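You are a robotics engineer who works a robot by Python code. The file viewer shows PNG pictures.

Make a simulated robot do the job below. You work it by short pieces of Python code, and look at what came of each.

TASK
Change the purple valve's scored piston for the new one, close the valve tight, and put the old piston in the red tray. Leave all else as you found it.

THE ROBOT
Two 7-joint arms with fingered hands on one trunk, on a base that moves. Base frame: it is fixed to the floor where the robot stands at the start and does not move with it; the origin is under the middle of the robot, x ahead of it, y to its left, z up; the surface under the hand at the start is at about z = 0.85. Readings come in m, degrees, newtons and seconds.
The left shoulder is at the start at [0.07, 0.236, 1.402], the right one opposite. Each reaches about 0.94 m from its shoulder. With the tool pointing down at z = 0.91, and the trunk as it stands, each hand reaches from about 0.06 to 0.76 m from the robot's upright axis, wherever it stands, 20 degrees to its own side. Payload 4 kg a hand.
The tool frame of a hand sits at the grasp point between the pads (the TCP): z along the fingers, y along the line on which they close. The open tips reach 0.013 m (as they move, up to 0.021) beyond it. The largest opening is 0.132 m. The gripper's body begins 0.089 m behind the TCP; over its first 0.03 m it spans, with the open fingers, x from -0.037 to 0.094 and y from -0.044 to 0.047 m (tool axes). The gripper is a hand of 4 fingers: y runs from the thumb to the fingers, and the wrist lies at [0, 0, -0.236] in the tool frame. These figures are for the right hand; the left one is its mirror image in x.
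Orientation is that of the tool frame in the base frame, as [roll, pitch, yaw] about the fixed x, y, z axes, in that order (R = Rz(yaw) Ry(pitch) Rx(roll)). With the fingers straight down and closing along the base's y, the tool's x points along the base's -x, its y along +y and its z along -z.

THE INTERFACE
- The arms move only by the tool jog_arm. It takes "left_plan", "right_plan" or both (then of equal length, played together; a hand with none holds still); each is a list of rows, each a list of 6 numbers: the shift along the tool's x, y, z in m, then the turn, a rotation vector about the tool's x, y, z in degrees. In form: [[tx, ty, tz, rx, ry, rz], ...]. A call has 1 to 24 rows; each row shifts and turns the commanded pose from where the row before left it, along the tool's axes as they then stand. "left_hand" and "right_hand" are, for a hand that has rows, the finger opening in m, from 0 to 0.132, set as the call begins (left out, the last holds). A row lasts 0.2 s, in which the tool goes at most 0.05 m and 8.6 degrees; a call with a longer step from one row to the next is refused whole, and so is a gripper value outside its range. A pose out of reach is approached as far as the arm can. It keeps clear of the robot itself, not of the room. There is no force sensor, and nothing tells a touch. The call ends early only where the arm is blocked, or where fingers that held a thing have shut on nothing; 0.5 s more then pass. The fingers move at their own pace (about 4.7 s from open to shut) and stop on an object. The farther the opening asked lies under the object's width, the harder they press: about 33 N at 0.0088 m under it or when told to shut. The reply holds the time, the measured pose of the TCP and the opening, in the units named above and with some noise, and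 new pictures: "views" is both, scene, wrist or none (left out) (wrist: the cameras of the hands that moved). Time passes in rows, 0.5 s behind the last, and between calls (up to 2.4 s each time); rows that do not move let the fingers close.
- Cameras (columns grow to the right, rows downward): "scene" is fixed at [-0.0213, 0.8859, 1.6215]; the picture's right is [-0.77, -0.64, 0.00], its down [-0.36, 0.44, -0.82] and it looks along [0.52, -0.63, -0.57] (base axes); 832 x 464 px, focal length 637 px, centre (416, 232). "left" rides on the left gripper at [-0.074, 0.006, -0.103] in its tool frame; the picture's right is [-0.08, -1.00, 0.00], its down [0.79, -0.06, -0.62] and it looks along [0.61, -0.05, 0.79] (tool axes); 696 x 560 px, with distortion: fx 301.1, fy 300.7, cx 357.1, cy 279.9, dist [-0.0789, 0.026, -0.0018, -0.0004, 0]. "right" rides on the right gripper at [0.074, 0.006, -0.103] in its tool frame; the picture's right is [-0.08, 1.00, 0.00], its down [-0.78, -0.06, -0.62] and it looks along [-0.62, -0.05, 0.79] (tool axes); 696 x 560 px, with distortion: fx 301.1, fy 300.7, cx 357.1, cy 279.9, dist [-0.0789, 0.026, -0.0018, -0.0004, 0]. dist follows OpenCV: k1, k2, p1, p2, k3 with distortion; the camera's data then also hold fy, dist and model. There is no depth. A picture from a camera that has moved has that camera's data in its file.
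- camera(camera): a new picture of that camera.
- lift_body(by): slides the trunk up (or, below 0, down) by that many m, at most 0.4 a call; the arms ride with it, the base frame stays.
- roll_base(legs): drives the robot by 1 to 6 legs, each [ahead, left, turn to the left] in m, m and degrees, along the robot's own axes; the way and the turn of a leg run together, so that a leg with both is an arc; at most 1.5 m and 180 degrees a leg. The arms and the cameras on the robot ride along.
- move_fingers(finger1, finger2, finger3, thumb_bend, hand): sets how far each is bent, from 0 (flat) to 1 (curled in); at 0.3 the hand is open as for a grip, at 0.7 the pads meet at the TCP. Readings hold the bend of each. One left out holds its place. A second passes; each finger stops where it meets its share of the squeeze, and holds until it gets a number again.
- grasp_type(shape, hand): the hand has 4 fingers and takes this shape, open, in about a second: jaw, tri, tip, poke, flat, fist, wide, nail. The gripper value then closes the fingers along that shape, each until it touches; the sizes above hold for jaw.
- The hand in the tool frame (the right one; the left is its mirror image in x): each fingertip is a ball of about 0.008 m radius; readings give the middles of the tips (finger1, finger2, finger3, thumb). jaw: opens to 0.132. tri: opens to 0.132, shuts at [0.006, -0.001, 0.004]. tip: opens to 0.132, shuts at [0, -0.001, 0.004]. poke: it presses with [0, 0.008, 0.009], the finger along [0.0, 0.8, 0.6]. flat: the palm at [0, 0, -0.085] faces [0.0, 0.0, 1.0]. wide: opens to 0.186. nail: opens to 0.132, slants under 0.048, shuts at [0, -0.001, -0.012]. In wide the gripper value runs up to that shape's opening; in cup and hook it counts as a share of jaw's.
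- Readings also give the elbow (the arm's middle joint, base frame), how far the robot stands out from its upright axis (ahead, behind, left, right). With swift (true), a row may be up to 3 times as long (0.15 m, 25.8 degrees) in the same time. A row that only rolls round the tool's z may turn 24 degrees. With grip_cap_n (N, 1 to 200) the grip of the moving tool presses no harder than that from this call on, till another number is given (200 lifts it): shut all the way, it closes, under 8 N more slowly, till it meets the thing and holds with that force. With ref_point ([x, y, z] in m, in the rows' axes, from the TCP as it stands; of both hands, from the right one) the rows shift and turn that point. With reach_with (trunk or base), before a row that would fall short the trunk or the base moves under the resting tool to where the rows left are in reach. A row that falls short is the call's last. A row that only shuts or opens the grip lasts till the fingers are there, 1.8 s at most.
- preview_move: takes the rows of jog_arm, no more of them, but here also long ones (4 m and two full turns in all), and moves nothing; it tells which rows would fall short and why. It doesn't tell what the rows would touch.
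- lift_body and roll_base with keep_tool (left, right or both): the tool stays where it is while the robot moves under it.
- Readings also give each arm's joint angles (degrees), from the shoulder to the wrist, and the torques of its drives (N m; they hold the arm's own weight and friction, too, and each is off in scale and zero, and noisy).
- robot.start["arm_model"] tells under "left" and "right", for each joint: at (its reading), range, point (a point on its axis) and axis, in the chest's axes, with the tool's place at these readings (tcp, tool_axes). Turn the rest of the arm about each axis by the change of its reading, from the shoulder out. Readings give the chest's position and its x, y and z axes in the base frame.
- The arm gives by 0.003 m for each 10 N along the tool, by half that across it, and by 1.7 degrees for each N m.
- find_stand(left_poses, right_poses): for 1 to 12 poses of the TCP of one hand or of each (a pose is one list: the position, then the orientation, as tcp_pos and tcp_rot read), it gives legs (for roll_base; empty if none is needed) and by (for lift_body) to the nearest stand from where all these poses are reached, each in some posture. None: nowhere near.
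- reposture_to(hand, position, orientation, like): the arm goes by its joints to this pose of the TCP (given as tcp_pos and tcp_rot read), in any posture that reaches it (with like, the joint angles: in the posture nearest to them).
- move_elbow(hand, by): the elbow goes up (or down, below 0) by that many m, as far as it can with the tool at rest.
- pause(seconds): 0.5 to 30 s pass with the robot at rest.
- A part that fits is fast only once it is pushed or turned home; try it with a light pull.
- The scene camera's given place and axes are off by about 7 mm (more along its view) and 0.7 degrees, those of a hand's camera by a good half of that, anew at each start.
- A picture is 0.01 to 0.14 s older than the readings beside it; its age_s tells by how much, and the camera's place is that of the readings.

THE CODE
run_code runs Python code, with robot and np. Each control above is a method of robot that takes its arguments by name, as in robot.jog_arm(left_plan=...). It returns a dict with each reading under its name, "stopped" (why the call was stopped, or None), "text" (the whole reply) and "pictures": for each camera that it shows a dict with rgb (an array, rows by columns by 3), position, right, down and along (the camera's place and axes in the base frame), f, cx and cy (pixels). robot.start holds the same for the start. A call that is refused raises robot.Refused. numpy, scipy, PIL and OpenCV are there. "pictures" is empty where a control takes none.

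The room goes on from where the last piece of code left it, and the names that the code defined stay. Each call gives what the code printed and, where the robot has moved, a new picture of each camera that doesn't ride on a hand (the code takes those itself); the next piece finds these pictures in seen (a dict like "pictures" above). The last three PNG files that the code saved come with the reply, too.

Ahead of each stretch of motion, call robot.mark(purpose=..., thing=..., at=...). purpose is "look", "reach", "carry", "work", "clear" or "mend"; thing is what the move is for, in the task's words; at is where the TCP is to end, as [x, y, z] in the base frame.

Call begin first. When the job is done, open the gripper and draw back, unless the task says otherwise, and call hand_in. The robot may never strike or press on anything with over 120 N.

Request:
begin()

```text
The code runs in /workdir/runs/start0.
t: 0.0
left_tcp_pos: [0.5776, 0.0149, 1.089]
left_tcp_rot: [180.0, 0.0, -180.0]
left_width: 0.1319
left_shape: jaw
left_bend: [0.3, 0.3, 0.3, 0.3]
left_fingertips: [[-0.0223, 0.0741, 0.0052], [0.0004, 0.0742, 0.0049], [0.0235, 0.0746, 0.0056], [0.0003, -0.0755, 0.0041]]
left_joint angles: [105.2, 5.6, -114.9, 78.0, -70.1, 19.4, -107.5]
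left_joint torques: [21.63, 0.6, 8.94, -2.64, 0.02, -0.18, 0.02]
left_elbow: [0.4126, 0.2413, 1.4803]
right_tcp_pos: [0.3231, -0.3628, 1.0153]
right_tcp_rot: [-179.9, -0.1, 180.0]
right_width: 0.132
right_shape: jaw
right_bend: [0.3, 0.3, 0.3, 0.3]
right_fingertips: [[0.0235, 0.074, 0.005], [0.0, 0.0739, 0.0048], [-0.023, 0.0742, 0.0054], [-0.0009, -0.075, 0.0041]]
right_joint angles: [102.1, -23.3, 120.2, 136.0, 64.1, -9.8, 72.6]
right_joint torques: [15.78, -0.53, -7.46, 1.3, -0.04, -0.11, -0.12]
right_elbow: [0.3931, -0.1229, 1.4572]
trunk travel left (down, up): [-0.881, 0.059]
robot x, y, heading: [-0.002, 0.0016, 0.2]
stands out: [0.678, 0.288, 0.318, 0.45]
chest position: [0.0062, -0.0013, 1.4027]
chest axes: [[1.0, 0.0, -0.0039], [0.0, 1.0, 0.0005], [0.0039, -0.0005, 1.0]]
at 0 s; pictures: scene
```

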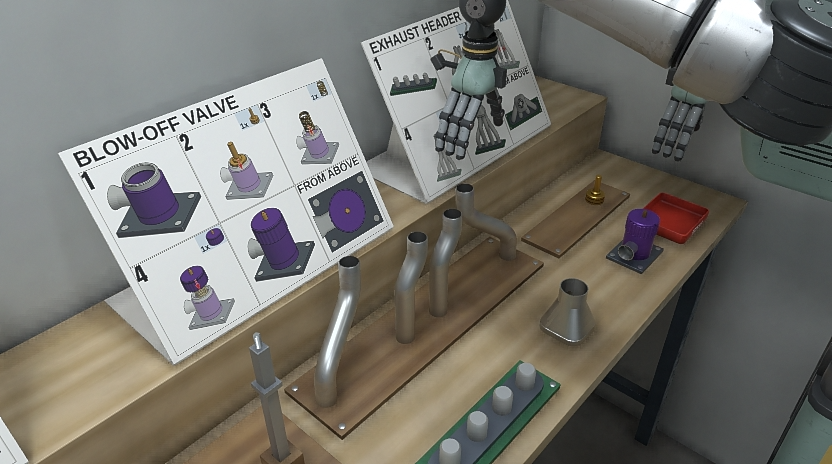

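```python
from PIL import Image
import cv2
print(robot.start.keys())
print(robot.start["arm_model"])
P={}
for c in ["scene","left","right"]:
    r=robot.camera(camera=c)
    p=r["pictures"][c]; P[c]=p
    print(c,{k:v for k,v in p.items() if k!='rgb'})
    Image.fromarray(p['rgb']).save(f"{c}0.png")
im=Image.fromarray(P['scene']['rgb'])
im.crop((50,50,410,370)).resize((1440,1280),Image.LANCZOS).save("a.png")
```

```text
dict_keys(['stopped', 'text', 't', 'left_tcp_pos', 'left_tcp_rot', 'left_width', 'left_shape', 'left_bend', 'left_fingertips', 'left_joint angles', 'left_joint torques', 'left_elbow', 'right_tcp_pos', 'right_tcp_rot', 'right_width', 'right_shape', 'right_bend', 'right_fingertips', 'right_joint angles', 'right_joint torques', 'right_elbow', 'trunk travel left (down, up)', 'robot x, y, heading', 'stands out', 'chest position', 'chest axes', 'pictures', 'arm_model'])
{'left': {'at': [105.19, 5.63, -114.91, 77.98, -70.06, 19.41, -107.51], 'range': [[-66.0, 170.0], [-23.0, 147.0], [-147.0, 147.0], [2.0, 144.0], [-84.0, 84.0], [-115.0, 115.0], [-172.0, 172.0]], 'point': [[0.0646, 0.1629, 0.0005], [0.0646, 0.2362, 0.0004], [0.1645, 0.2464, 0.028], [0.404, 0.2419, 0.0803], [0.5423, 0.0092, 0.0017], [0.5677, 0.017, -0.0721], [0.568, 0.0169, -0.1271]], 'axis': [[0.0, -1.0, 0.0005], [-0.2659, 0.0005, 0.964], [-0.9594, -0.0981, -0.2645], [0.2013, 0.4187, -0.8855], [-0.8972, -0.284, -0.3382], [-0.3009, 0.9537, -0.0026], [-0.0068, 0.0006, 1.0]], 'slides': [False, False, False, False, False, False, False], 'tcp': [0.5693, 0.0168, -0.3085], 'tool_axes': [[-1.0, 0.0001, -0.0068], [0.0001, 1.0, -0.0006], [0.0068, -0.0006, -1.0]]}, 'right': {'at': [102.12, -23.34, 120.24, 135.97, 64.13, -9.84, 72.58], 'range': [[-66.0, 170.0], [-23.0, 147.0], [-147.0, 147.0], [2.0, 144.0],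 [-84.0, 84.0], [-115.0, 115.0], [-172.0, 172.0]], 'point': [[0.0645, -0.1616, 0.0006], [0.0645, -0.2348, 0.0006], [0.158, -0.1935, 0.0211], [0.39, -0.1221, 0.0556], [0.3249, -0.3657, -0.0705], [0.3126, -0.3617, -0.1479], [0.313, -0.3617, -0.2029]], 'axis': [[0.0, -1.0, 0.0005], [0.2137, -0.0005, -0.9769], [0.897, 0.3963, 0.1961], [-0.0102, 0.462, -0.8868], [0.9412, -0.2951, -0.1646], [0.2994, 0.9541, 0.0016], [0.0067, -0.0004, -1.0]], 'slides': [False, False, False, False, False, False, False], 'tcp': [0.3142, -0.3618, -0.3843], 'tool_axes': [[-1.0, 0.0001, -0.0067], [0.0001, 1.0, -0.0004], [0.0067, -0.0004, -1.0]]}}
scene {'position': array([-0.0213,  0.8859,  1.6215]), 'right': array([-0.7714, -0.6363,  0.    ]), 'down': array([-0.3638,  0.4411, -0.8204]), 'along': array([ 0.5221, -0.6329, -0.5718]), 'f': 637.4, 'cx': 416.0, 'cy': 232.0, 'age_s': 0.088}
left {'position': array([0.652 , 0.0233, 1.1907]), 'right': array([ 7.660e-02, -9.971e-01, -6.000e-04]), 'down': array([-0.7845, -0.0606,  0.6172]), 'along': array([-0.6154, -0.0468, -0.7869]), 'f': 301.1, 'cx': 357.1, 'cy': 279.9, 'fy': 300.7, 'dist': array([-0.0789,  0.026 , -0.0018, -0.0004,  0.    ]), 'model': 'radial', 'age_s': 0.092}
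right {'position': array([ 0.2473, -0.3566,  1.1158]), 'right': array([7.69e-02, 9.97e-01, 4.00e-04]), 'down': array([ 0.7853, -0.0607,  0.6162]), 'along': array([ 0.6144, -0.0472, -0.7876]), 'f': 301.1, 'cx': 357.1, 'cy': 279.9, 'fy': 300.7, 'dist': array([-0.0789,  0.026 , -0.0018, -0.0004,  0.    ]), 'model': 'radial', 'age_s': 0.104}
at 0 s; pictures: left0.png, right0.png, a.png
```

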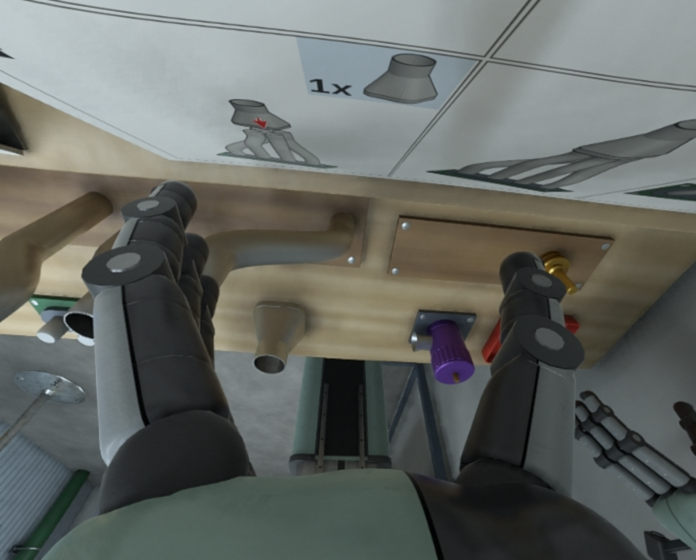

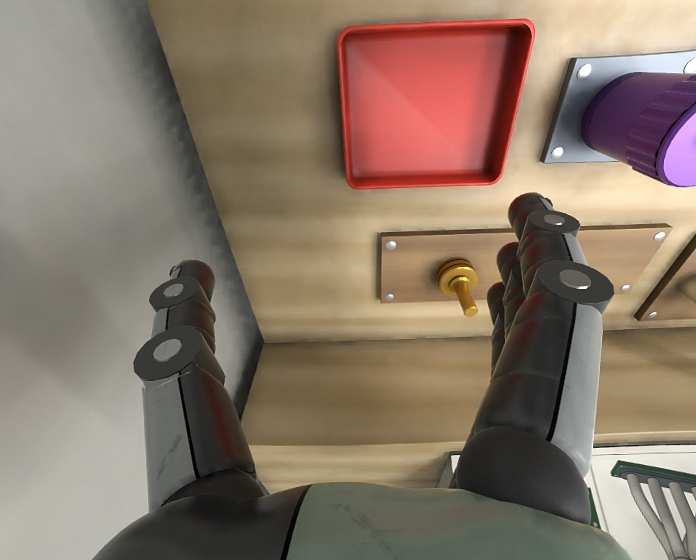

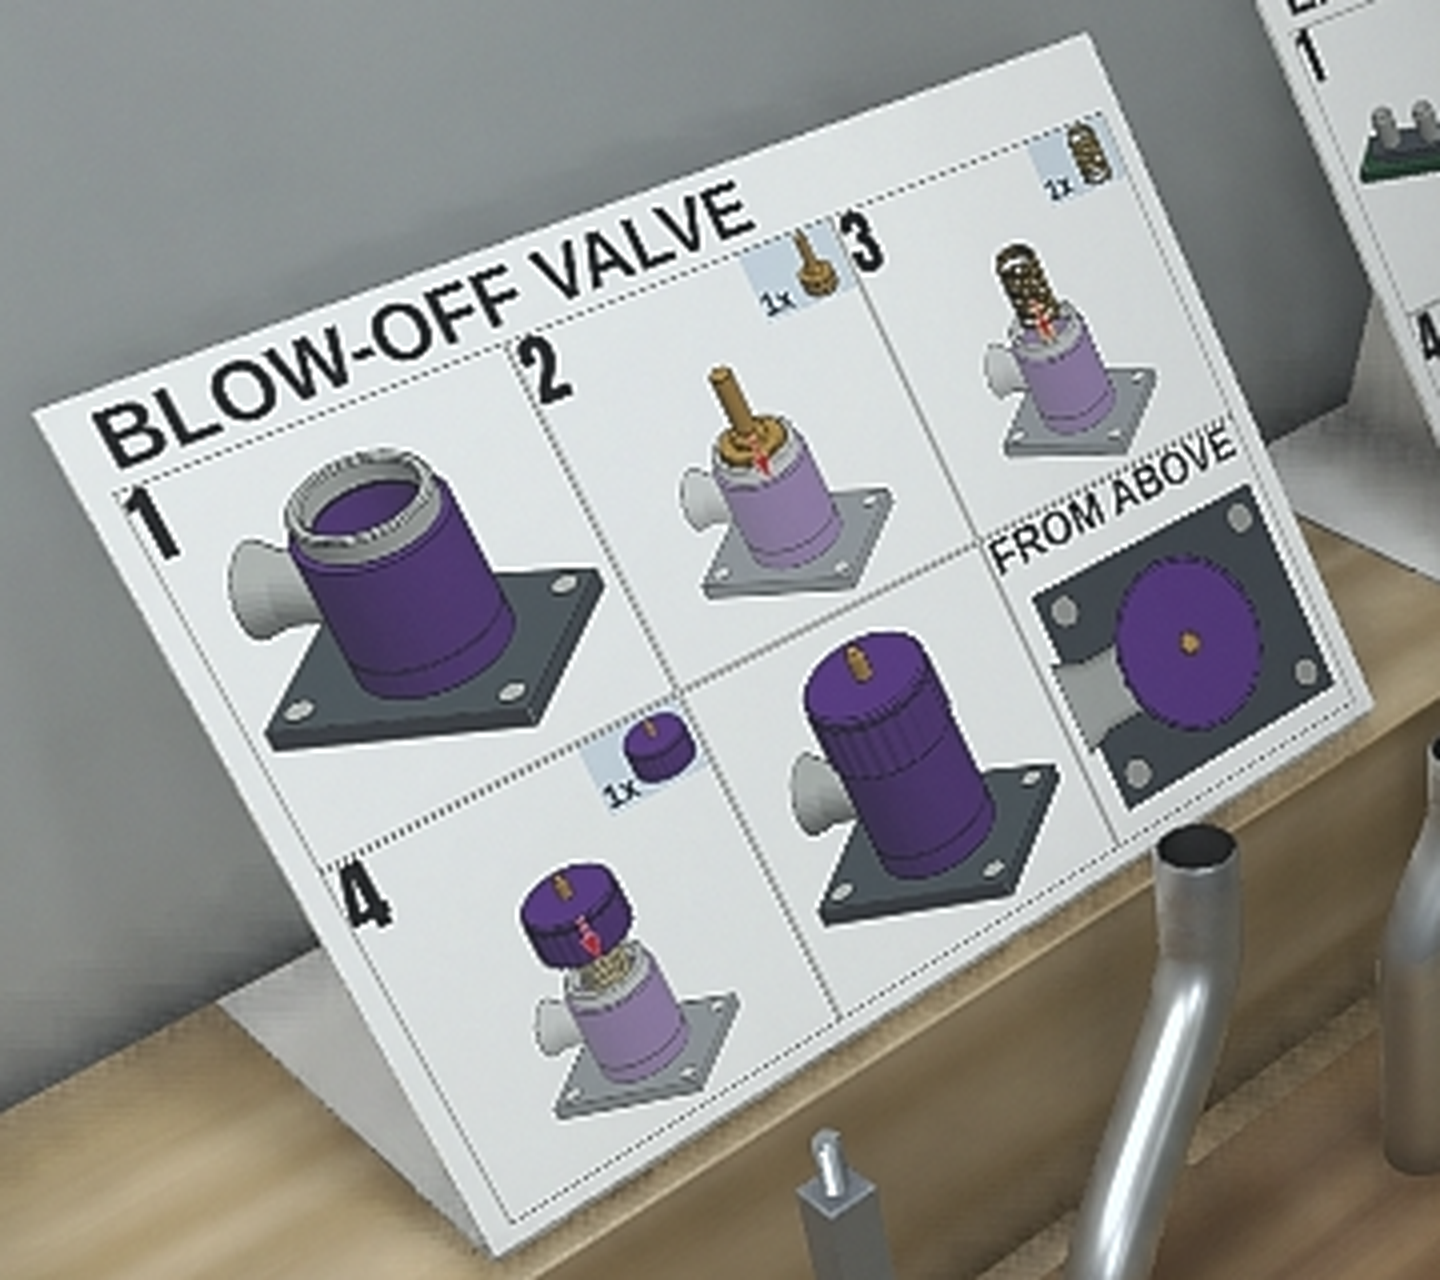

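```python
def crop(p,box,s,name):
    im=Image.fromarray(p['rgb'] if isinstance(p,dict) else p).crop(box)
    im=im.resize((int(im.width*s),int(im.height*s)),Image.BICUBIC); im.save(name)
crop(P['scene'],(560,160,730,290),8,'a.png')
crop(P['left'],(390,230,620,400),6,'b.png')
crop(P['right'],(400,20,696,340),4,'c.png')
```

```text
at 0 s; pictures: a.png, b.png, c.png
```

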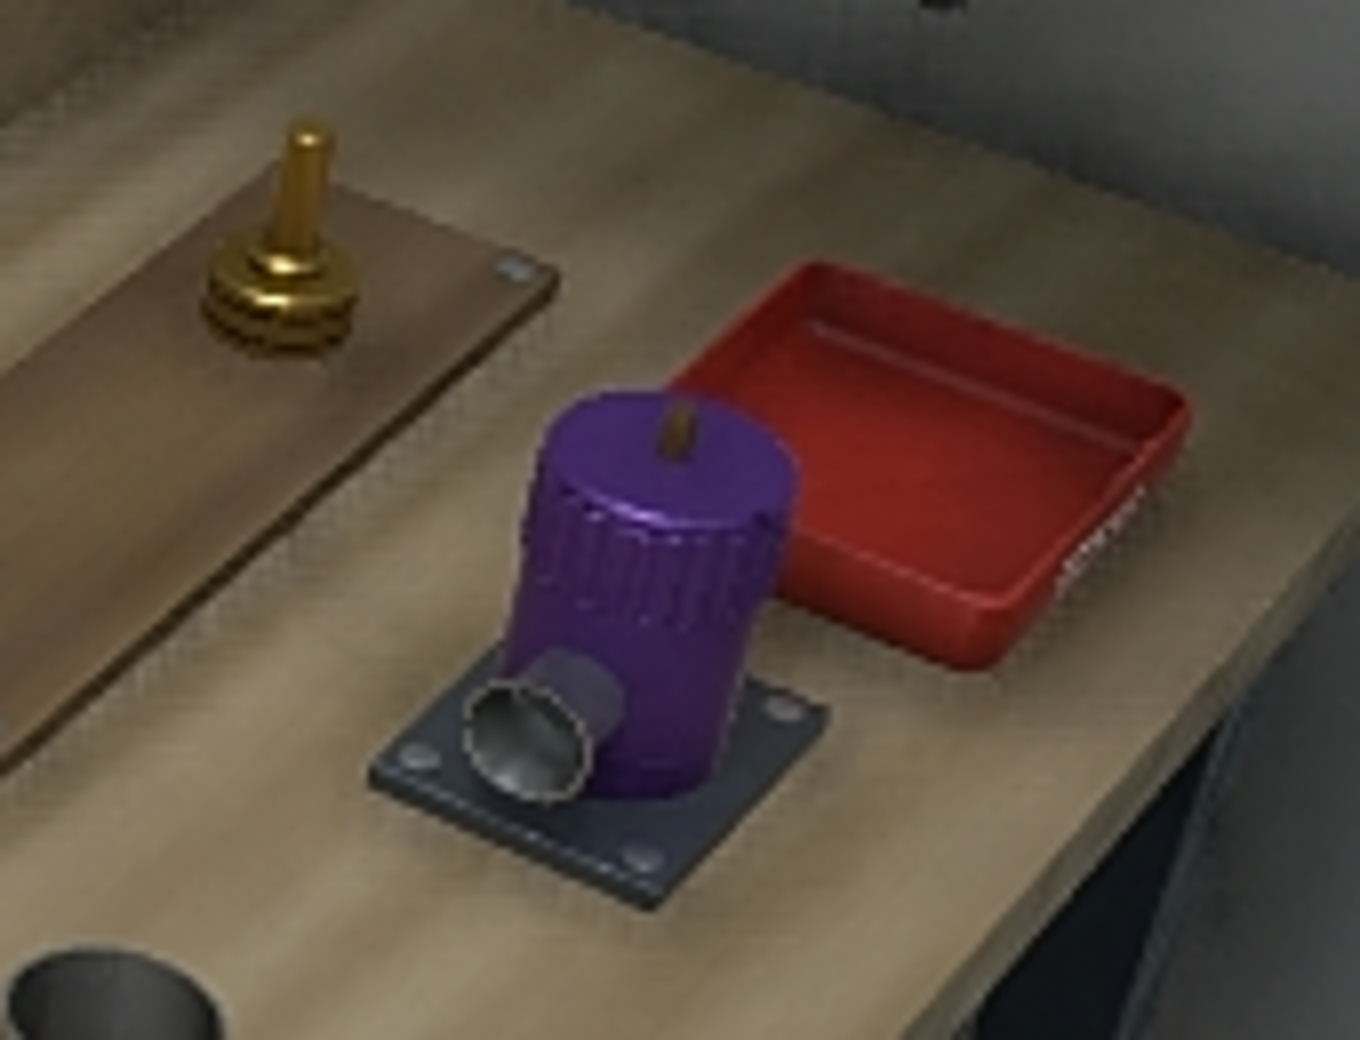

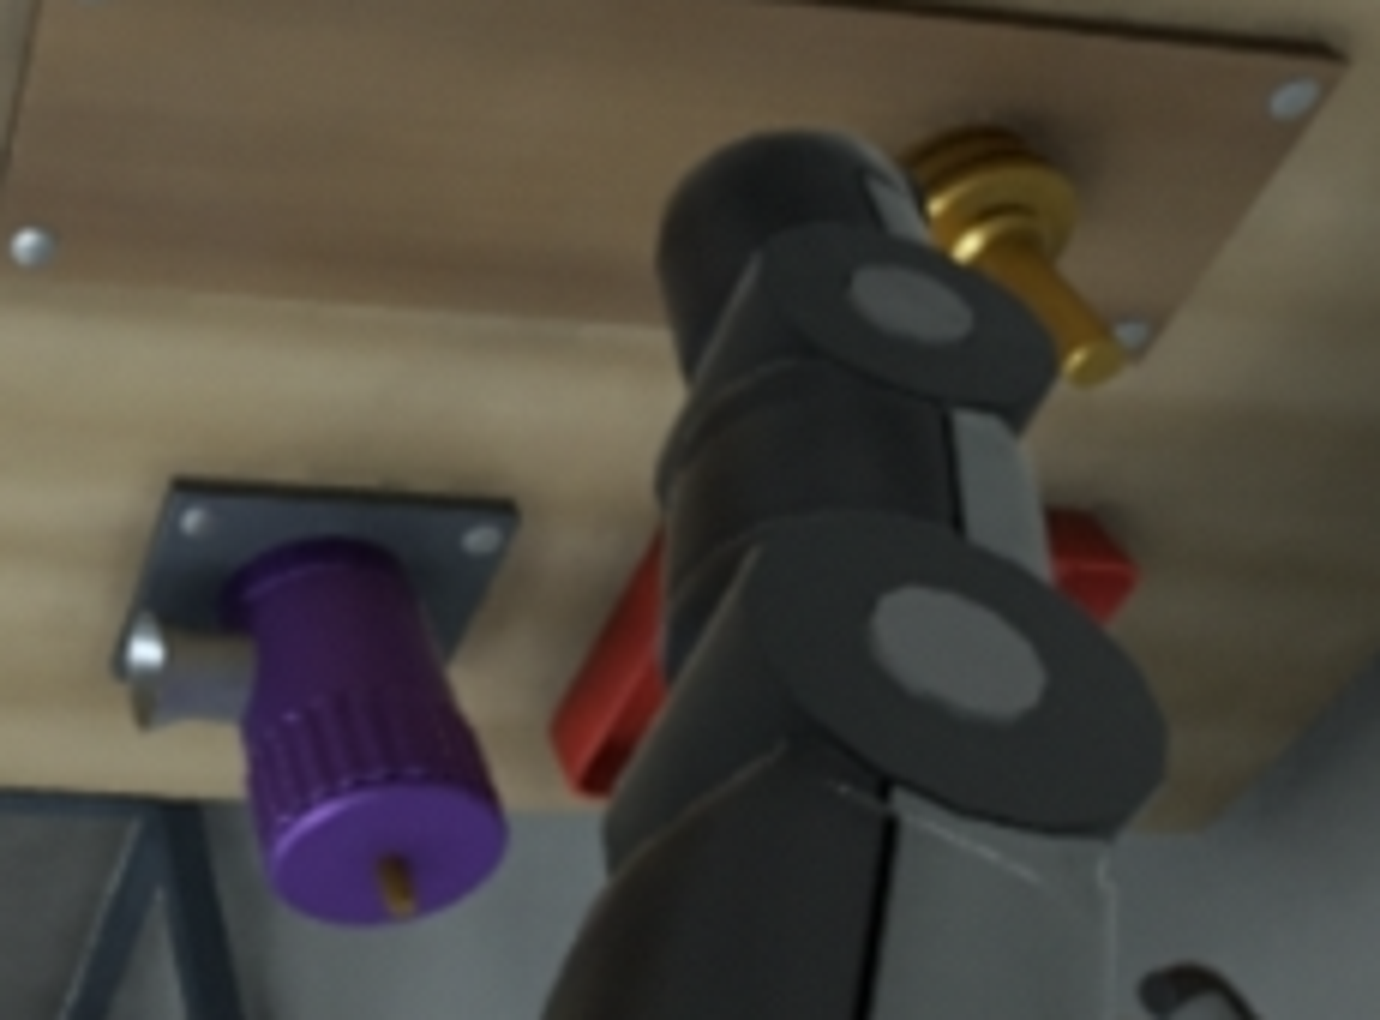

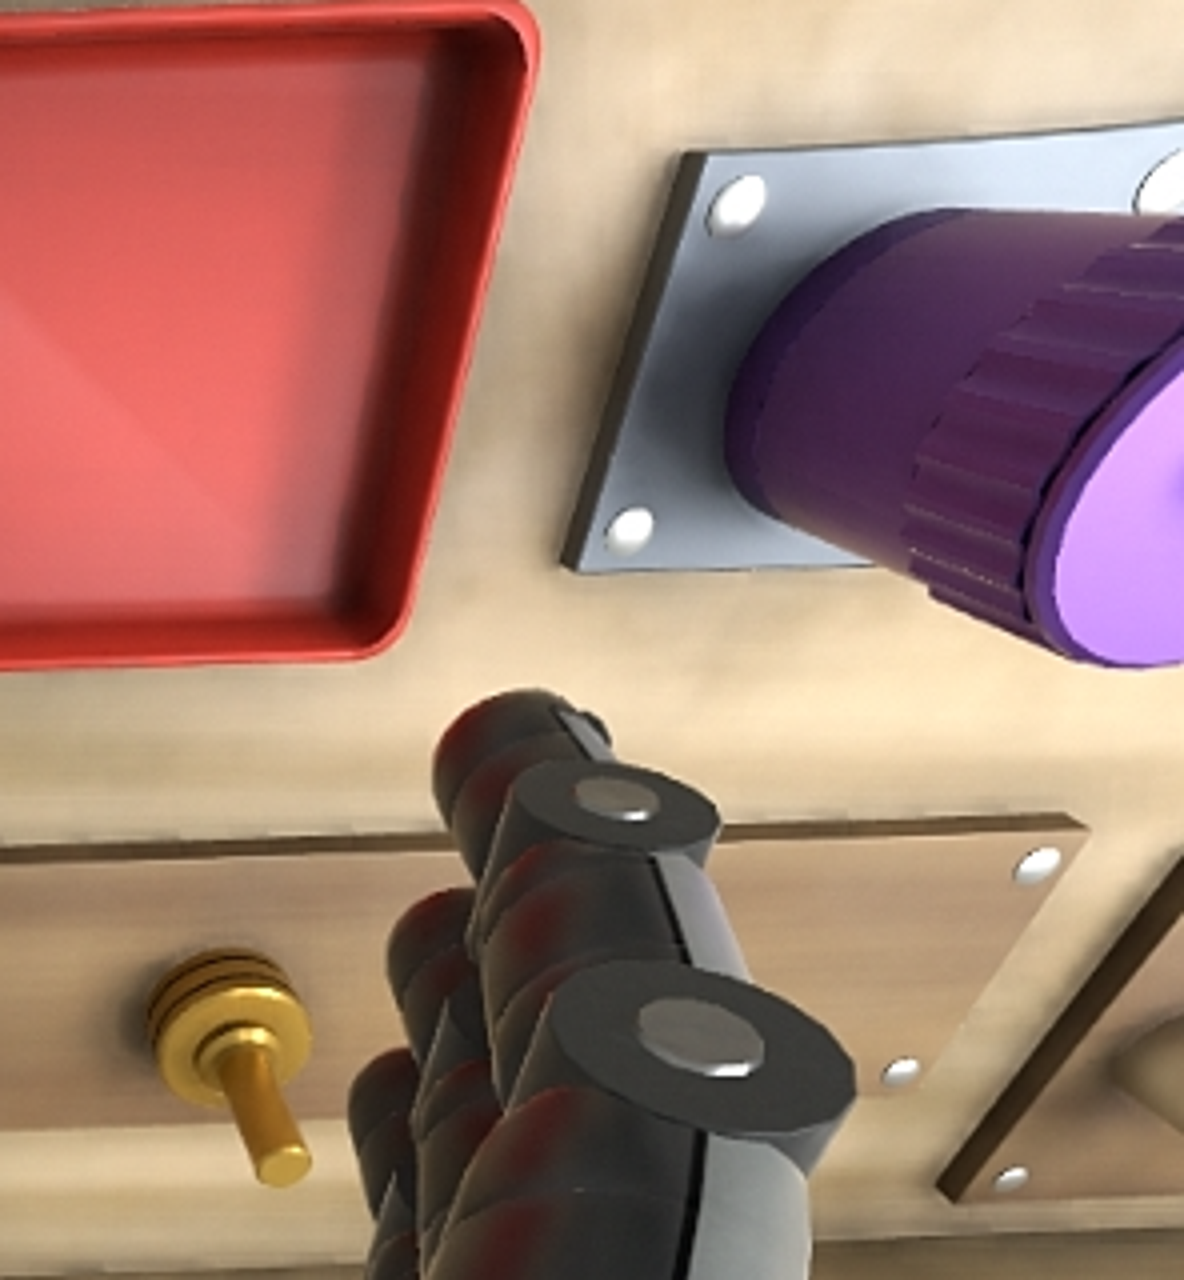

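```python
from scipy.spatial.transform import Rotation as Rot
from scipy.optimize import least_squares
np.set_printoptions(precision=4,suppress=True)
def Kof(p):
    return np.array([[p['f'],0,p['cx']],[0,p.get('fy',p['f']),p['cy']],[0,0,1.]]), np.array(p.get('dist',np.zeros(5)),float)
def Rof(p): return np.array([p['right'],p['down'],p['along']]).T
def ray(p,uv):
    K,d=Kof(p)
    x=cv2.undistortPointsIter(np.array([[uv]],float),K,d,None,None,(cv2.TERM_CRITERIA_COUNT|cv2.TERM_CRITERIA_EPS,100,1e-9))[0,0]
    v=Rof(p)@np.array([x[0],x[1],1]); return np.array(p['position']),v/np.linalg.norm(v)
def proj(p,X):
    X=np.atleast_2d(X).astype(float);K,d=Kof(p)
    c=(X-p['position'])@Rof(p)
    return cv2.projectPoints(c,np.zeros(3),np.zeros(3),K,d)[0].reshape(-1,2)
def onz(p,uv,z):
    o,v=ray(p,uv); return o+v*(z-o[2])/v[2]
def tri(*obs):
    A=np.zeros((3,3));b=np.zeros(3)
    for p,uv in obs:
        o,v=ray(p,uv);M=np.eye(3)-np.outer(v,v);A+=M;b+=M@o
    X=np.linalg.solve(A,b)
    return X,[ (proj(p,X)[0]-uv).round(1) for p,uv in obs]
S,L,R=P['scene'],P['left'],P['right']
s=lambda x,y:(560+x/8-.5,160+y/8-.5)
l=lambda x,y:(390+x/6-.5,230+y/6-.5)
rr=lambda x,y:(400+x/4-.5,20+y/4-.5)
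pts={'stemtop':[(S,s(312,130)),(L,l(1093,363)),(R,rr(284,1165))],
'bolt far right':[(L,l(482,539)),(R,rr(630,529))],
'bolt near right':[(S,s(787,709)),(R,rr(738,205))],
'bolt far left':[(S,s(420,756)),(L,l(197,520))],
'nipple base':[(S,s(673,457)),(L,l(390,862))],
'nipple top':[(S,s(682,408)),(L,l(403,908))],
'board near right':[(S,s(515,268)),(L,l(1131,331)),(R,(390.5,244.5))],
'board far right':[(L,l(1293,98)),(R,(389.5,297))],
'board near left':[(L,l(32,246)),(R,rr(1037,865))],
}
for k,v in pts.items():
    print(k,*tri(*v))
    if len(v)==3: print('   LR',*tri(*v[1:]))
```

```text
stemtop [ 0.4369 -0.2703  0.9272] [array([-4.4,  6.4]), array([11.5,  9.1]), array([1.1, 0.2])]
   LR [ 0.4433 -0.2636  0.9162] [array([ 4.3, -1. ]), array([ 3.7, -3.5])]
bolt far right [ 0.3243 -0.1868  0.8525] [array([ 2.1, -1.6]), array([ 4.8, -3.2])]
bolt near right [ 0.2617 -0.2033  0.8742] [array([-2.5, -1.1]), array([ 1. , -8.9])]
bolt far left [ 0.3223 -0.1124  0.8685] [array([-6. ,  4.9]), array([6. , 7.6])]
nipple base [ 0.2894 -0.1531  0.9475] [array([-4.7,  5.6]), array([6.2, 7.8])]
nipple top [ 0.2899 -0.153   0.9608] [array([-4.7,  5.8]), array([6.4, 8.2])]
board near right [ 0.3998 -0.3364  0.8676] [array([-5.2,  6. ]), array([9.1, 8.6]), array([-0.3, -0.5])]
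   LR [ 0.4057 -0.3321  0.8535] [array([ 3.2, -0.7]), array([ 2.8, -3. ])]
board far right [ 0.4747 -0.3338  0.8546] [array([ 4.1, -0.7]), array([ 2.6, -3. ])]
board near left [ 0.4149 -0.0502  0.8557] [array([ 2.6, -2.5]), array([ 6.1, -2.1])]
at 0 s; pictures: none, as the robot has not moved
```

```python
def Rm(rpy): return Rot.from_euler('xyz',rpy,degrees=True).as_matrix()
def Rdown(yaw): return Rm([180,0,yaw])
def shot(cam='right',n=4):
    rs=[robot.camera(camera=cam) for _ in range(n)]
    ps=[r['pictures'][cam] for r in rs]
    p=dict(ps[-1])
    p['rgb']=np.mean([q['rgb'].astype(float) for q in ps],0).round().astype(np.uint8)
    for k in ['position','right','down','along']: p[k]=np.mean([q[k] for q in ps],0)
    h=cam if cam!='scene' else 'right'
    p['tcp']=np.mean([r[h+'_tcp_pos'] for r in rs],0)
    p['tcp_sd']=np.std([r[h+'_tcp_pos'] for r in rs],0)
    p['pos_sd']=np.std([q['position'] for q in ps],0)
    p['Rt']=Rot.from_euler('xyz',[r[h+'_tcp_rot'] for r in rs],degrees=True).mean().as_matrix()
    p['tips']=np.mean([r[h+'_fingertips'] for r in rs],0)
    p['tq']=np.mean([r[h+'_joint torques'] for r in rs],0)
    p['tq_sd']=np.std([r[h+'_joint torques'] for r in rs],0)
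    p['q']=np.mean([r[h+'_joint angles'] for r in rs],0)
    p['w']=np.mean([r[h+'_width'] for r in rs])
    p['r']=rs[-1]
    return p
R0=shot('right',8);L0=shot('left',8);S0=shot('scene',8)
for p in (R0,L0):
    print(p['tcp'],p['tcp_sd'],p['position'],p['pos_sd'],p['tq_sd'],p['r']['t'])
    print(p['Rt'].T@(p['position']-p['tcp']), p['Rt'].T@Rof(p))
def relrow(p0,R0_,p1,R1):
    return list(R0_.T@(np.array(p1)-p0))+list(Rot.from_matrix(R0_.T@R1).as_rotvec(degrees=True))
p0=R0['tcp'];Ra=R0['Rt']
way=[([0.29,-0.15,1.02],Rdown(135)),([0.29,-0.15,0.93],Rdown(90)),([0.29,-0.15,0.93],Rdown(190)),([0.29,-0.15,0.93],Rdown(290)),([0.29,-0.15,0.93],Rdown(390))]
rows=[]
for p1,R1 in way:
    rows.append([float(x) for x in relrow(p0,Ra,p1,R1)]);p0,Ra=np.array(p1),R1
print(robot.preview_move(right_plan=rows)['text'])
print(robot.find_stand(right_poses=[[0.29,-0.15,0.93,180,0,180],[0.44,-0.265,0.91,180,0,180],[0.29,-0.3,0.92,180,0,180],[0.29,-0.15,1.02,180,0,180]])['text'])
```

```text
Traceback (most recent call last):
  File "code4", line 22, in <module>
    R0=shot('right',8);L0=shot('left',8);S0=shot('scene',8)
  File "code4", line 11, in shot
    p['tcp']=np.mean([r[h+'_tcp_pos'] for r in rs],0)
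                      ~^^^^^^^^^^^^^^
KeyError: 'right_tcp_pos'
at 0 s; pictures: none, as the robot has not moved
```

```python
r=robot.camera(camera='right');print(r.keys());print(r['text'])
print([m for m in dir(robot) if not m.startswith('_')])
for i in range(4):
    p=robot.camera(camera='right')['pictures']['right'];print(p['position'],p['right'],p['along'],p['rgb'][100,100:103].ravel())
```

```text
dict_keys(['stopped', 'text', 'taken', 'pictures'])
taken
['Refused', 'start']
[ 0.2473 -0.3566  1.1158] [0.0769 0.997  0.0004] [ 0.6144 -0.0472 -0.7876] [161 160 151 159 158 150 158 157 149]
[ 0.2473 -0.3566  1.1158] [0.0769 0.997  0.0004] [ 0.6144 -0.0472 -0.7876] [146 144 137 147 144 137 146 144 137]
[ 0.2473 -0.3566  1.1158] [0.0769 0.997  0.0004] [ 0.6144 -0.0472 -0.7876] [148 147 139 148 146 138 146 145 137]
[ 0.2473 -0.3566  1.1158] [0.0769 0.997  0.0004] [ 0.6144 -0.0472 -0.7876] [154 153 145 155 153 145 154 152 145]
at 0 s; pictures: none, as the robot has not moved
```

```python
def shot(cam='right',n=4):
    ps=[robot.camera(camera=cam)['pictures'][cam] for _ in range(n)]
    p=dict(ps[-1])
    p['rgb']=np.mean([q['rgb'].astype(float) for q in ps],0).round().astype(np.uint8)
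    return p
R0=shot('right',8);L0=shot('left',8);S0=shot('scene',8)
st=robot.start
for h,p in (('right',R0),('left',L0)):
    Rt=Rm(st[h+'_tcp_rot']);print(Rt.T@(p['position']-st[h+'_tcp_pos']), (Rt.T@Rof(p)).T)
def relrow(p0,R0_,p1,R1):
    return [float(x) for x in list(R0_.T@(np.array(p1)-p0))+list(Rot.from_matrix(R0_.T@R1).as_rotvec(degrees=True))]
def prev(way,h='right',p0=None,Ra=None):
    if p0 is None: p0,Ra=CMD[h]
    rows=[]
    for p1,R1 in way:
        rows.append(relrow(p0,Ra,p1,R1));p0,Ra=np.array(p1),R1
    r=robot.preview_move(**{h+'_plan':rows});print(r['text']);return r
CMD={h:(np.array(st[h+'_tcp_pos']),Rdown(180)) for h in ('left','right')}
r=prev([([0.29,-0.15,1.02],Rdown(135)),([0.29,-0.15,0.93],Rdown(90)),([0.29,-0.15,0.93],Rdown(190)),([0.29,-0.15,0.93],Rdown(290)),([0.29,-0.15,0.93],Rdown(390))])
print(r)
print(robot.find_stand(right_poses=[[0.29,-0.15,0.93,180,0,180],[0.44,-0.265,0.91,180,0,180],[0.29,-0.3,0.92,180,0,180],[0.29,-0.15,1.02,180,0,180]])['text'])
r=prev([([0.29,-0.15,1.06],Rdown(180)),([0.29,-0.15,0.93],Rdown(130)),([0.29,-0.15,0.93],Rdown(190)),([0.29,-0.15,0.93],Rdown(290)),([0.29,-0.15,0.93],Rdown(390))],'left')
```

```text
[ 0.076   0.006  -0.1004] [[-0.0769  0.997  -0.0023]
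 [-0.7842 -0.0618 -0.6175]
 [-0.6158 -0.0458  0.7866]]
[-0.0744  0.0084 -0.1017] [[-0.0766 -0.9971  0.0006]
 [ 0.7845 -0.0606 -0.6172]
 [ 0.6154 -0.0468  0.7869]]
right hand would fall short: row 1, 2, 3, 4, 5 (row 1: the arm would meet the robot's body; short by 0.151 m and 32.0 degrees; another posture of the arm reaches the last pose; with reach_with the robot looks for a place from which the rows are in reach)
right fingertips at the last pose, as now bent (base frame): [[0.345, -0.202, 0.925], [0.325, -0.214, 0.925], [0.305, -0.225, 0.925], [0.25, -0.085, 0.926]]
{'stopped': None, 'text': "right hand would fall short: row 1, 2, 3, 4, 5 (row 1: the arm would meet the robot's body; short by 0.151 m and 32.0 degrees; another posture of the arm reaches the last pose; with reach_with the robot looks for a place from which the rows are in reach)\nright fingertips at the last pose, as now bent (base frame): [[0.345, -0.202, 0.925], [0.325, -0.214, 0.925], [0.305, -0.225, 0.925], [0.25, -0.085, 0.926]]", 'right hand would fall short': "row 1, 2, 3, 4, 5 (row 1: the arm would meet the robot's body; short by 0.151 m and 32.0 degrees; another posture of the arm reaches the last pose; with reach_with the robot looks for a place from which the rows are in reach)", 'right fingertips at the last pose, as now bent (base frame)': [[0.345, -0.202, 0.925], [0.325, -0.214, 0.925], [0.305, -0.225, 0.925], [0.25, -0.085, 0.926]], 'pictures': {}}
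legs: []
by: 0.0
left hand would fall short: row 1, 2 (row 1: the arm would meet the other arm; short by 0.196 m and 0.0 degrees; another posture of the arm reaches the last pose; with reach_with the robot looks for a place from which the rows are in reach)
left fingertips at the last pose, as now bent (base frame): [[0.306, -0.224, 0.925], [0.326, -0.213, 0.925], [0.346, -0.201, 0.925], [0.251, -0.083, 0.926]]
at 0 s; pictures: scene
```

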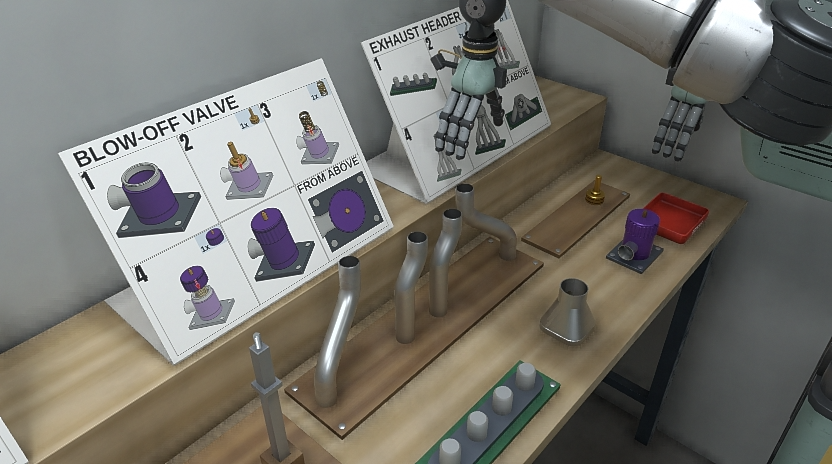

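```python
AM=st['arm_model']
def fk(h,q,pts=False):
    m=AM[h];Rr=np.eye(3);t=np.zeros(3);PP=[];AX=[]
    for i in range(7):
        a=np.array(m['axis'][i]);a/=np.linalg.norm(a);c=np.array(m['point'][i])
        PP.append(Rr@c+t);AX.append(Rr@a)
        Ri=Rot.from_rotvec(a*np.radians(q[i]-m['at'][i])).as_matrix()
        t=Rr@(c-Ri@c)+t;Rr=Rr@Ri
    p=Rr@m['tcp']+t;Rt=Rr@np.array(m['tool_axes']).T
    return (p,Rt,np.array(PP),np.array(AX)) if pts else (p,Rt)
def iks(h,p,Rt,n=60,seed=0):
    rg=np.array(AM[h]['range']);rng=np.random.default_rng(seed);out=[]
    for i in range(n):
        q0=rng.uniform(rg[:,0],rg[:,1])
        def f(q):
            a,b=fk(h,q);return np.r_[(a-p)*10,Rot.from_matrix(b.T@Rt).as_rotvec()]
        s_=least_squares(f,q0,bounds=(rg[:,0],rg[:,1]),x_scale=50,max_nfev=60)
        if s_.cost<1e-7:
            mg=np.minimum(s_.x-rg[:,0],rg[:,1]-s_.x)[:6].min();out.append((mg,s_.x,fk(h,s_.x,True)[2][3]))
    out.sort(key=lambda x:x[2][1]);return out
ch=np.array(st['chest position'])
for pos in ([0.29,-0.15,0.93],[0.29,-0.15,1.02],[0.41,-0.15,0.93],[0.41,-0.25,0.93]):
    o=iks('right',np.array(pos)-ch,Rdown(180),25);print(pos)
    for mg,q,e in o[::2]: print('  ',round(mg),q.round(0),(e+ch).round(2))
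# pipe tops
for a,b in (((349,262),(325,400)),((417,237),(405,338)),((452,214),(438,312)),((464,187),(508,254))):
    B=onz(S0,b,0.87);print(B,[onz(S0,a,z) for z in (1.0,1.05,1.1)])
print(tri((S0,(464,187)),(L0,(82,322))))
```

```text
[0.29, -0.15, 0.93]
   0 [  65.   38. -100.  131.  -84.  -31.   93.] [ 0.33 -0.43  1.27]
   0 [  65.   38. -100.  131.  -84.  -31.   93.] [ 0.33 -0.43  1.28]
   1 [  66.   38. -101.  131.  -83.  -31.   93.] [ 0.34 -0.43  1.28]
   11 [  92.   26. -133.  133.  -56.  -25.   98.] [ 0.39 -0.37  1.39]
[0.29, -0.15, 1.02]
   0 [  84.   36. -102.  143.  -84.  -15.  106.] [ 0.37 -0.42  1.37]
   0 [  84.   36. -103.  143.  -84.  -15.  106.] [ 0.37 -0.42  1.37]
   1 [  85.   36. -104.  143.  -83.  -15.  106.] [ 0.37 -0.42  1.37]
   0 [ 121.   13. -145.  144.  -36.  -12.  109.] [ 0.38 -0.3   1.56]
[0.41, -0.15, 0.93]
   1 [ 65.  37. -89. 111. -83. -23.  72.] [ 0.34 -0.42  1.28]
   0 [ 65.  37. -89. 111. -84. -24.  72.] [ 0.34 -0.42  1.28]
   4 [ 69.  37. -95. 111. -80. -21.  73.] [ 0.35 -0.42  1.3 ]
[0.41, -0.25, 0.93]
   11 [  73.   52. -100.  114.  -73.  -19.   60.] [ 0.3  -0.49  1.33]
   0 [ 56.  52. -78. 113. -84. -24.  57.] [ 0.27 -0.49  1.28]
   2 [  -6.    2.   -0.  119.    6. -113.  -95.] [ 0.07 -0.25  1.05]
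[0.4902 0.4798 0.87  ] [array([0.5754, 0.3307, 1.    ]), array([0.5274, 0.3754, 1.05  ]), array([0.4794, 0.4201, 1.1   ])]
[0.4826 0.3038 0.87  ] [array([0.5355, 0.2083, 1.    ]), array([0.4907, 0.2628, 1.05  ]), array([0.4459, 0.3173, 1.1   ])]
[0.4797 0.2182 0.87  ] [array([0.5324, 0.1141, 1.    ]), array([0.4879, 0.1762, 1.05  ]), array([0.4433, 0.2383, 1.1   ])]
[ 0.4774 -0.0026  0.87  ] [array([0.5709, 0.0248, 1.    ]), array([0.5233, 0.0941, 1.05  ]), array([0.4757, 0.1634, 1.1   ])]
(array([0.5069, 0.1547, 1.0822]), [array([-12.8,   1. ]), array([32.7, 23.7])])
at 0 s; pictures: none, as the robot has not moved
```

```python
def prevq(way,h='right'):
    p0,Ra=CMD[h];rows=[]
    for p1,R1 in way:
        rows.append(relrow(p0,Ra,p1,R1));p0,Ra=np.array(p1),R1
    r=robot.preview_move(**{h+'_plan':rows});return r['text'].split('\n')[0][:200]
for dx,dy,dz in [(0,0,0.055),(0.1,0,0.055),(0.2,0,0.055),(0,0.1,0.055),(0.1,0.1,0.055),(0.15,0.1,0.055),(0,0.2,0.055),(0.1,0.2,0.055),(0.1,0.2,0),(0.1,0.15,0.055),(0.05,0.25,0.055)]:
    o=np.array([dx,-dy,-dz])
    way=[(o+p,Rdown(180)) for p in ([0.29,-0.15,1.03],[0.29,-0.15,0.92],[0.29,-0.15,1.03],[0.44,-0.11,1.0],[0.44,-0.11,0.88],[0.44,-0.265,1.0],[0.44,-0.265,0.9],[0.29,-0.3,1.0],[0.29,-0.3,0.9])]
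    print(dx,dy,dz,prevq(way))
```

```text
0 0 0.055 right hand would fall short: row 1, 2, 3, 4, 5, 6, 7, 8 (row 1: the arm would meet the robot's body; short by 0.153 m and 0.0 degrees; another posture of the arm reaches the last pose; with reach_with
0.1 0 0.055 right hand would fall short: row 1, 2, 3, 4, 5, 6, 7, 8 (row 1: the arm would meet the robot's body; short by 0.167 m and 0.0 degrees; another posture of the arm reaches the last pose; with reach_with
0.2 0 0.055 right hand would fall short: row 1, 2, 3, 4, 5, 6, 7, 8 (row 1: the arm would meet the robot's body; short by 0.205 m and 0.0 degrees; another posture of the arm reaches the last pose; with reach_with
0 0.1 0.055 right hand would fall short: row 1, 2, 3, 4, 5, 6 (row 1: the arm would meet the robot's body; short by 0.05 m and 0.0 degrees; another posture of the arm reaches the last pose; with reach_with the ro
0.1 0.1 0.055 right hand would fall short: row 1, 2, 3, 4, 5, 6 (row 1: the arm would meet the robot's body; short by 0.063 m and 0.0 degrees; another posture of the arm reaches the last pose; with reach_with the r
0.15 0.1 0.055 right hand would fall short: row 1, 2, 3, 4, 5, 6 (row 1: the arm would meet the robot's body; short by 0.08 m and 0.0 degrees; another posture of the arm reaches the last pose; with reach_with the ro
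0 0.2 0.055 every row is in reach
0.1 0.2 0.055 every row is in reach
0.1 0.2 0 every row is in reach
0.1 0.15 0.055 right hand would fall short: row 4, 5 (row 4: the arm would meet the robot's body; short by 0.149 m and 0.0 degrees; another posture of the arm reaches the last pose; with reach_with the robot looks f
0.05 0.25 0.055 every row is in reach
at 0 s; pictures: scene
```

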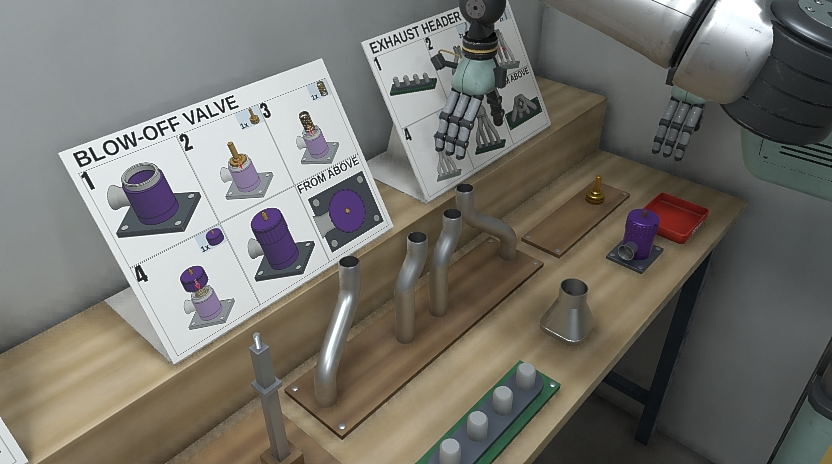

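```python
def show(r,h='right'):
    print('t',r['t'],'stopped',r['stopped'],'pos',r[h+'_tcp_pos'],'rot',r[h+'_tcp_rot'],'w',r[h+'_width'],'bend',r[h+'_bend'])
    print('  q',r[h+'_joint angles'],'tq',r[h+'_joint torques'],'tips',r[h+'_fingertips'])
    print('  left',r['left_tcp_pos'],'chest',r['chest position'],'base',r['robot x, y, heading'])
robot.mark(purpose='reach',thing="purple valve's cap",at=[0.263,-0.093,1.07])
r=robot.lift_body(by=0.055);show(r)
R1=shot('right');L1=shot('left');S1=shot('scene')
crop(L1,(0,0,696,560),1.5,'a.png')
print(R1['position'],L1['position'])
```

```text
t 1.3 stopped None pos [0.3237, -0.3619, 1.0678] rot [180.0, -0.2, 180.0] w 0.132 bend [0.3, 0.3, 0.3, 0.3]
  q [102.1, -23.4, 120.2, 135.9, 64.2, -9.7, 72.7] tq [16.06, -0.92, -7.97, 1.78, 0.0, 0.03, -0.24] tips [[0.0235, 0.074, 0.005], [0.0, 0.0739, 0.0048], [-0.023, 0.0742, 0.0054], [-0.0009, -0.075, 0.0041]]
  left [0.5791, 0.0157, 1.1432] chest [0.0058, -0.0, 1.4557] base [-0.002, 0.0016, 0.2]
[ 0.2487 -0.3568  1.1713] [0.6536 0.0214 1.245 ]
at 1 s; pictures: scene, a.png
```

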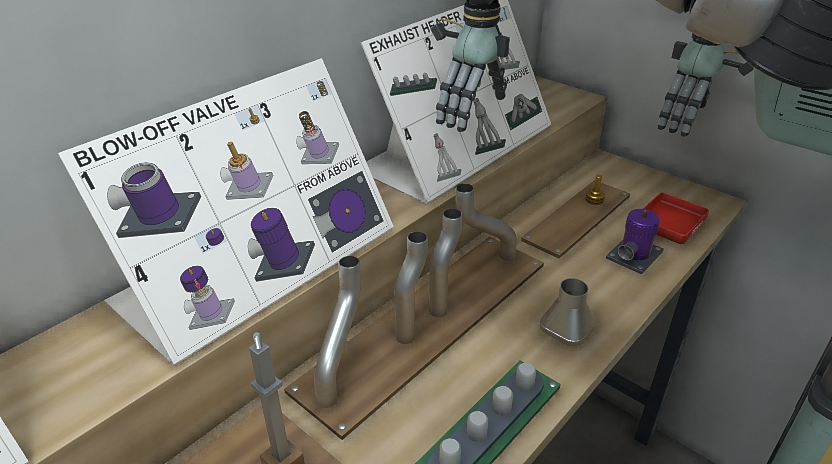

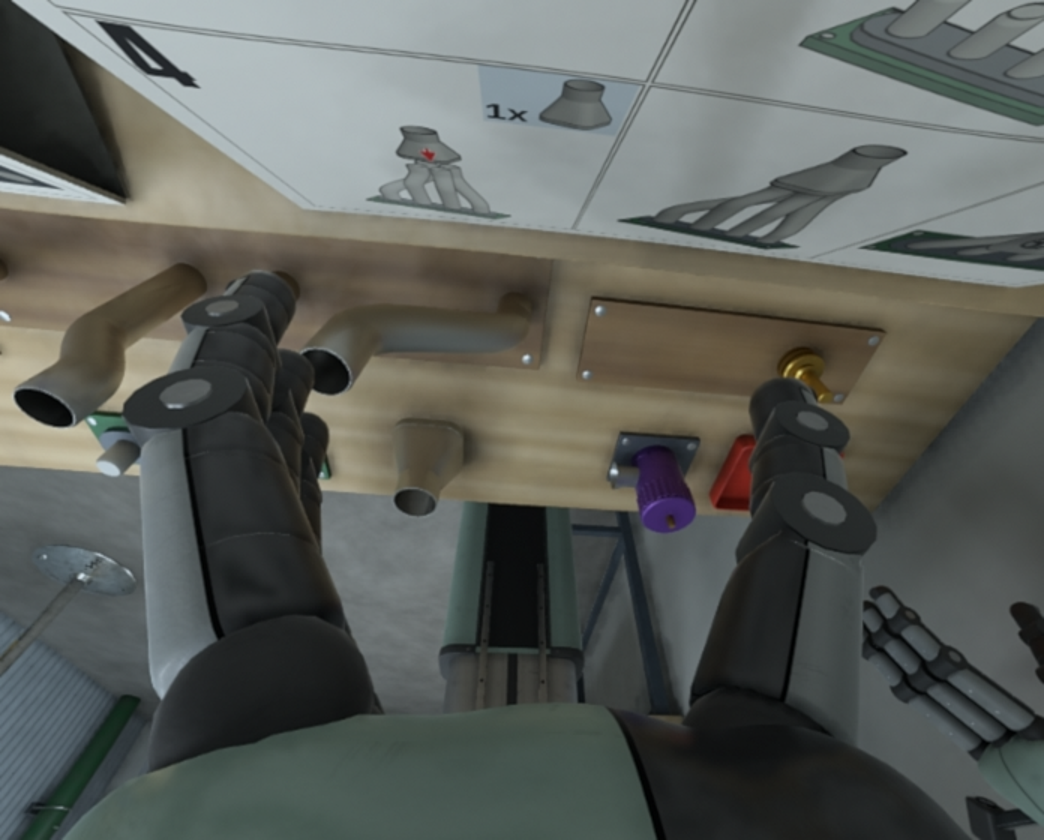

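```python
print(tri((S1,(464,187)),(L1,(325/1.5,370/1.5))))
print(tri((S1,(452,214)),(L1,(45/1.5,406/1.5))))
print(tri((S1,(417,237)),(L1,(45/1.5,406/1.5))))
print('sign corner',tri((S1,(425,203)),(L1,(305/1.5,209/1.5))),tri((S1,(393,228)),(L1,(125/1.5,203/1.5))))
print('pole',onz(L1,(85/1.5,570/1.5),0),onz(L1,(135/1.5,585/1.5),0))
for uv in ((58,152),(322,58),(361,42)):
    o,v=ray(S1,uv);print([ (o+v*(x-o[0])/v[0]).round(3) for x in (0.66,0.72,0.78)])
```

```text
(array([0.5216, 0.1115, 1.0571]), [array([-5. ,  0.8]), array([8.2, 8.8])])
(array([0.4885, 0.2286, 1.0799]), [array([-19.9,  -2. ]), array([44.2, 27. ])])
(array([0.4894, 0.2741, 1.0577]), [array([-4.1, -0.5]), array([8.8, 4.7])])
sign corner (array([0.5883, 0.1292, 1.0085]), [array([-2.8, -0.2]), array([5.1, 5.6])]) (array([0.5846, 0.2221, 1.0061]), [array([-3.4, -0.9]), array([8.3, 6.6])])
pole [-1.5065  2.1932  0.    ] [-1.6248  1.9925  0.    ]
[array([0.66 , 0.661, 1.302]), array([0.72 , 0.641, 1.274]), array([0.78 , 0.621, 1.246])]
[array([0.66 , 0.275, 1.299]), array([0.72 , 0.221, 1.271]), array([0.78 , 0.167, 1.242])]
[array([0.66 , 0.193, 1.302]), array([0.72 , 0.131, 1.274]), array([0.78 , 0.07 , 1.245])]
at 1 s; pictures: none, as the robot has not moved
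```

```python
r=robot.roll_base(legs=[[-0.06,0.27,0]]);show(r)
R2=shot('right');L2=shot('left');S2=shot('scene');rd2=r
crop(R2,(0,0,696,560),2,'a.png');crop(L2,(0,0,696,560),1.5,'b.png')
print(R2['position'],L2['position'])
```

```text
t 4.8 stopped None pos [0.262, -0.0868, 1.0696] rot [-179.9, -0.1, 180.0] w 0.132 bend [0.3, 0.3, 0.3, 0.3]
  q [111.4, -17.0, 130.9, 136.4, 51.5, -8.2, 71.0] tq [15.18, -0.34, -7.1, 0.91, -0.17, 0.01, -0.09] tips [[0.0235, 0.074, 0.005], [0.0, 0.0739, 0.0048], [-0.023, 0.0742, 0.0054], [-0.0009, -0.075, 0.0041]]
  left [0.5169, 0.289, 1.1449] chest [-0.0557, 0.274, 1.4581] base [-0.0603, 0.2703, -0.2]
[ 0.1883 -0.0812  1.1732] [0.5921 0.2976 1.2469]
at 5 s; pictures: scene, a.png, b.png
```

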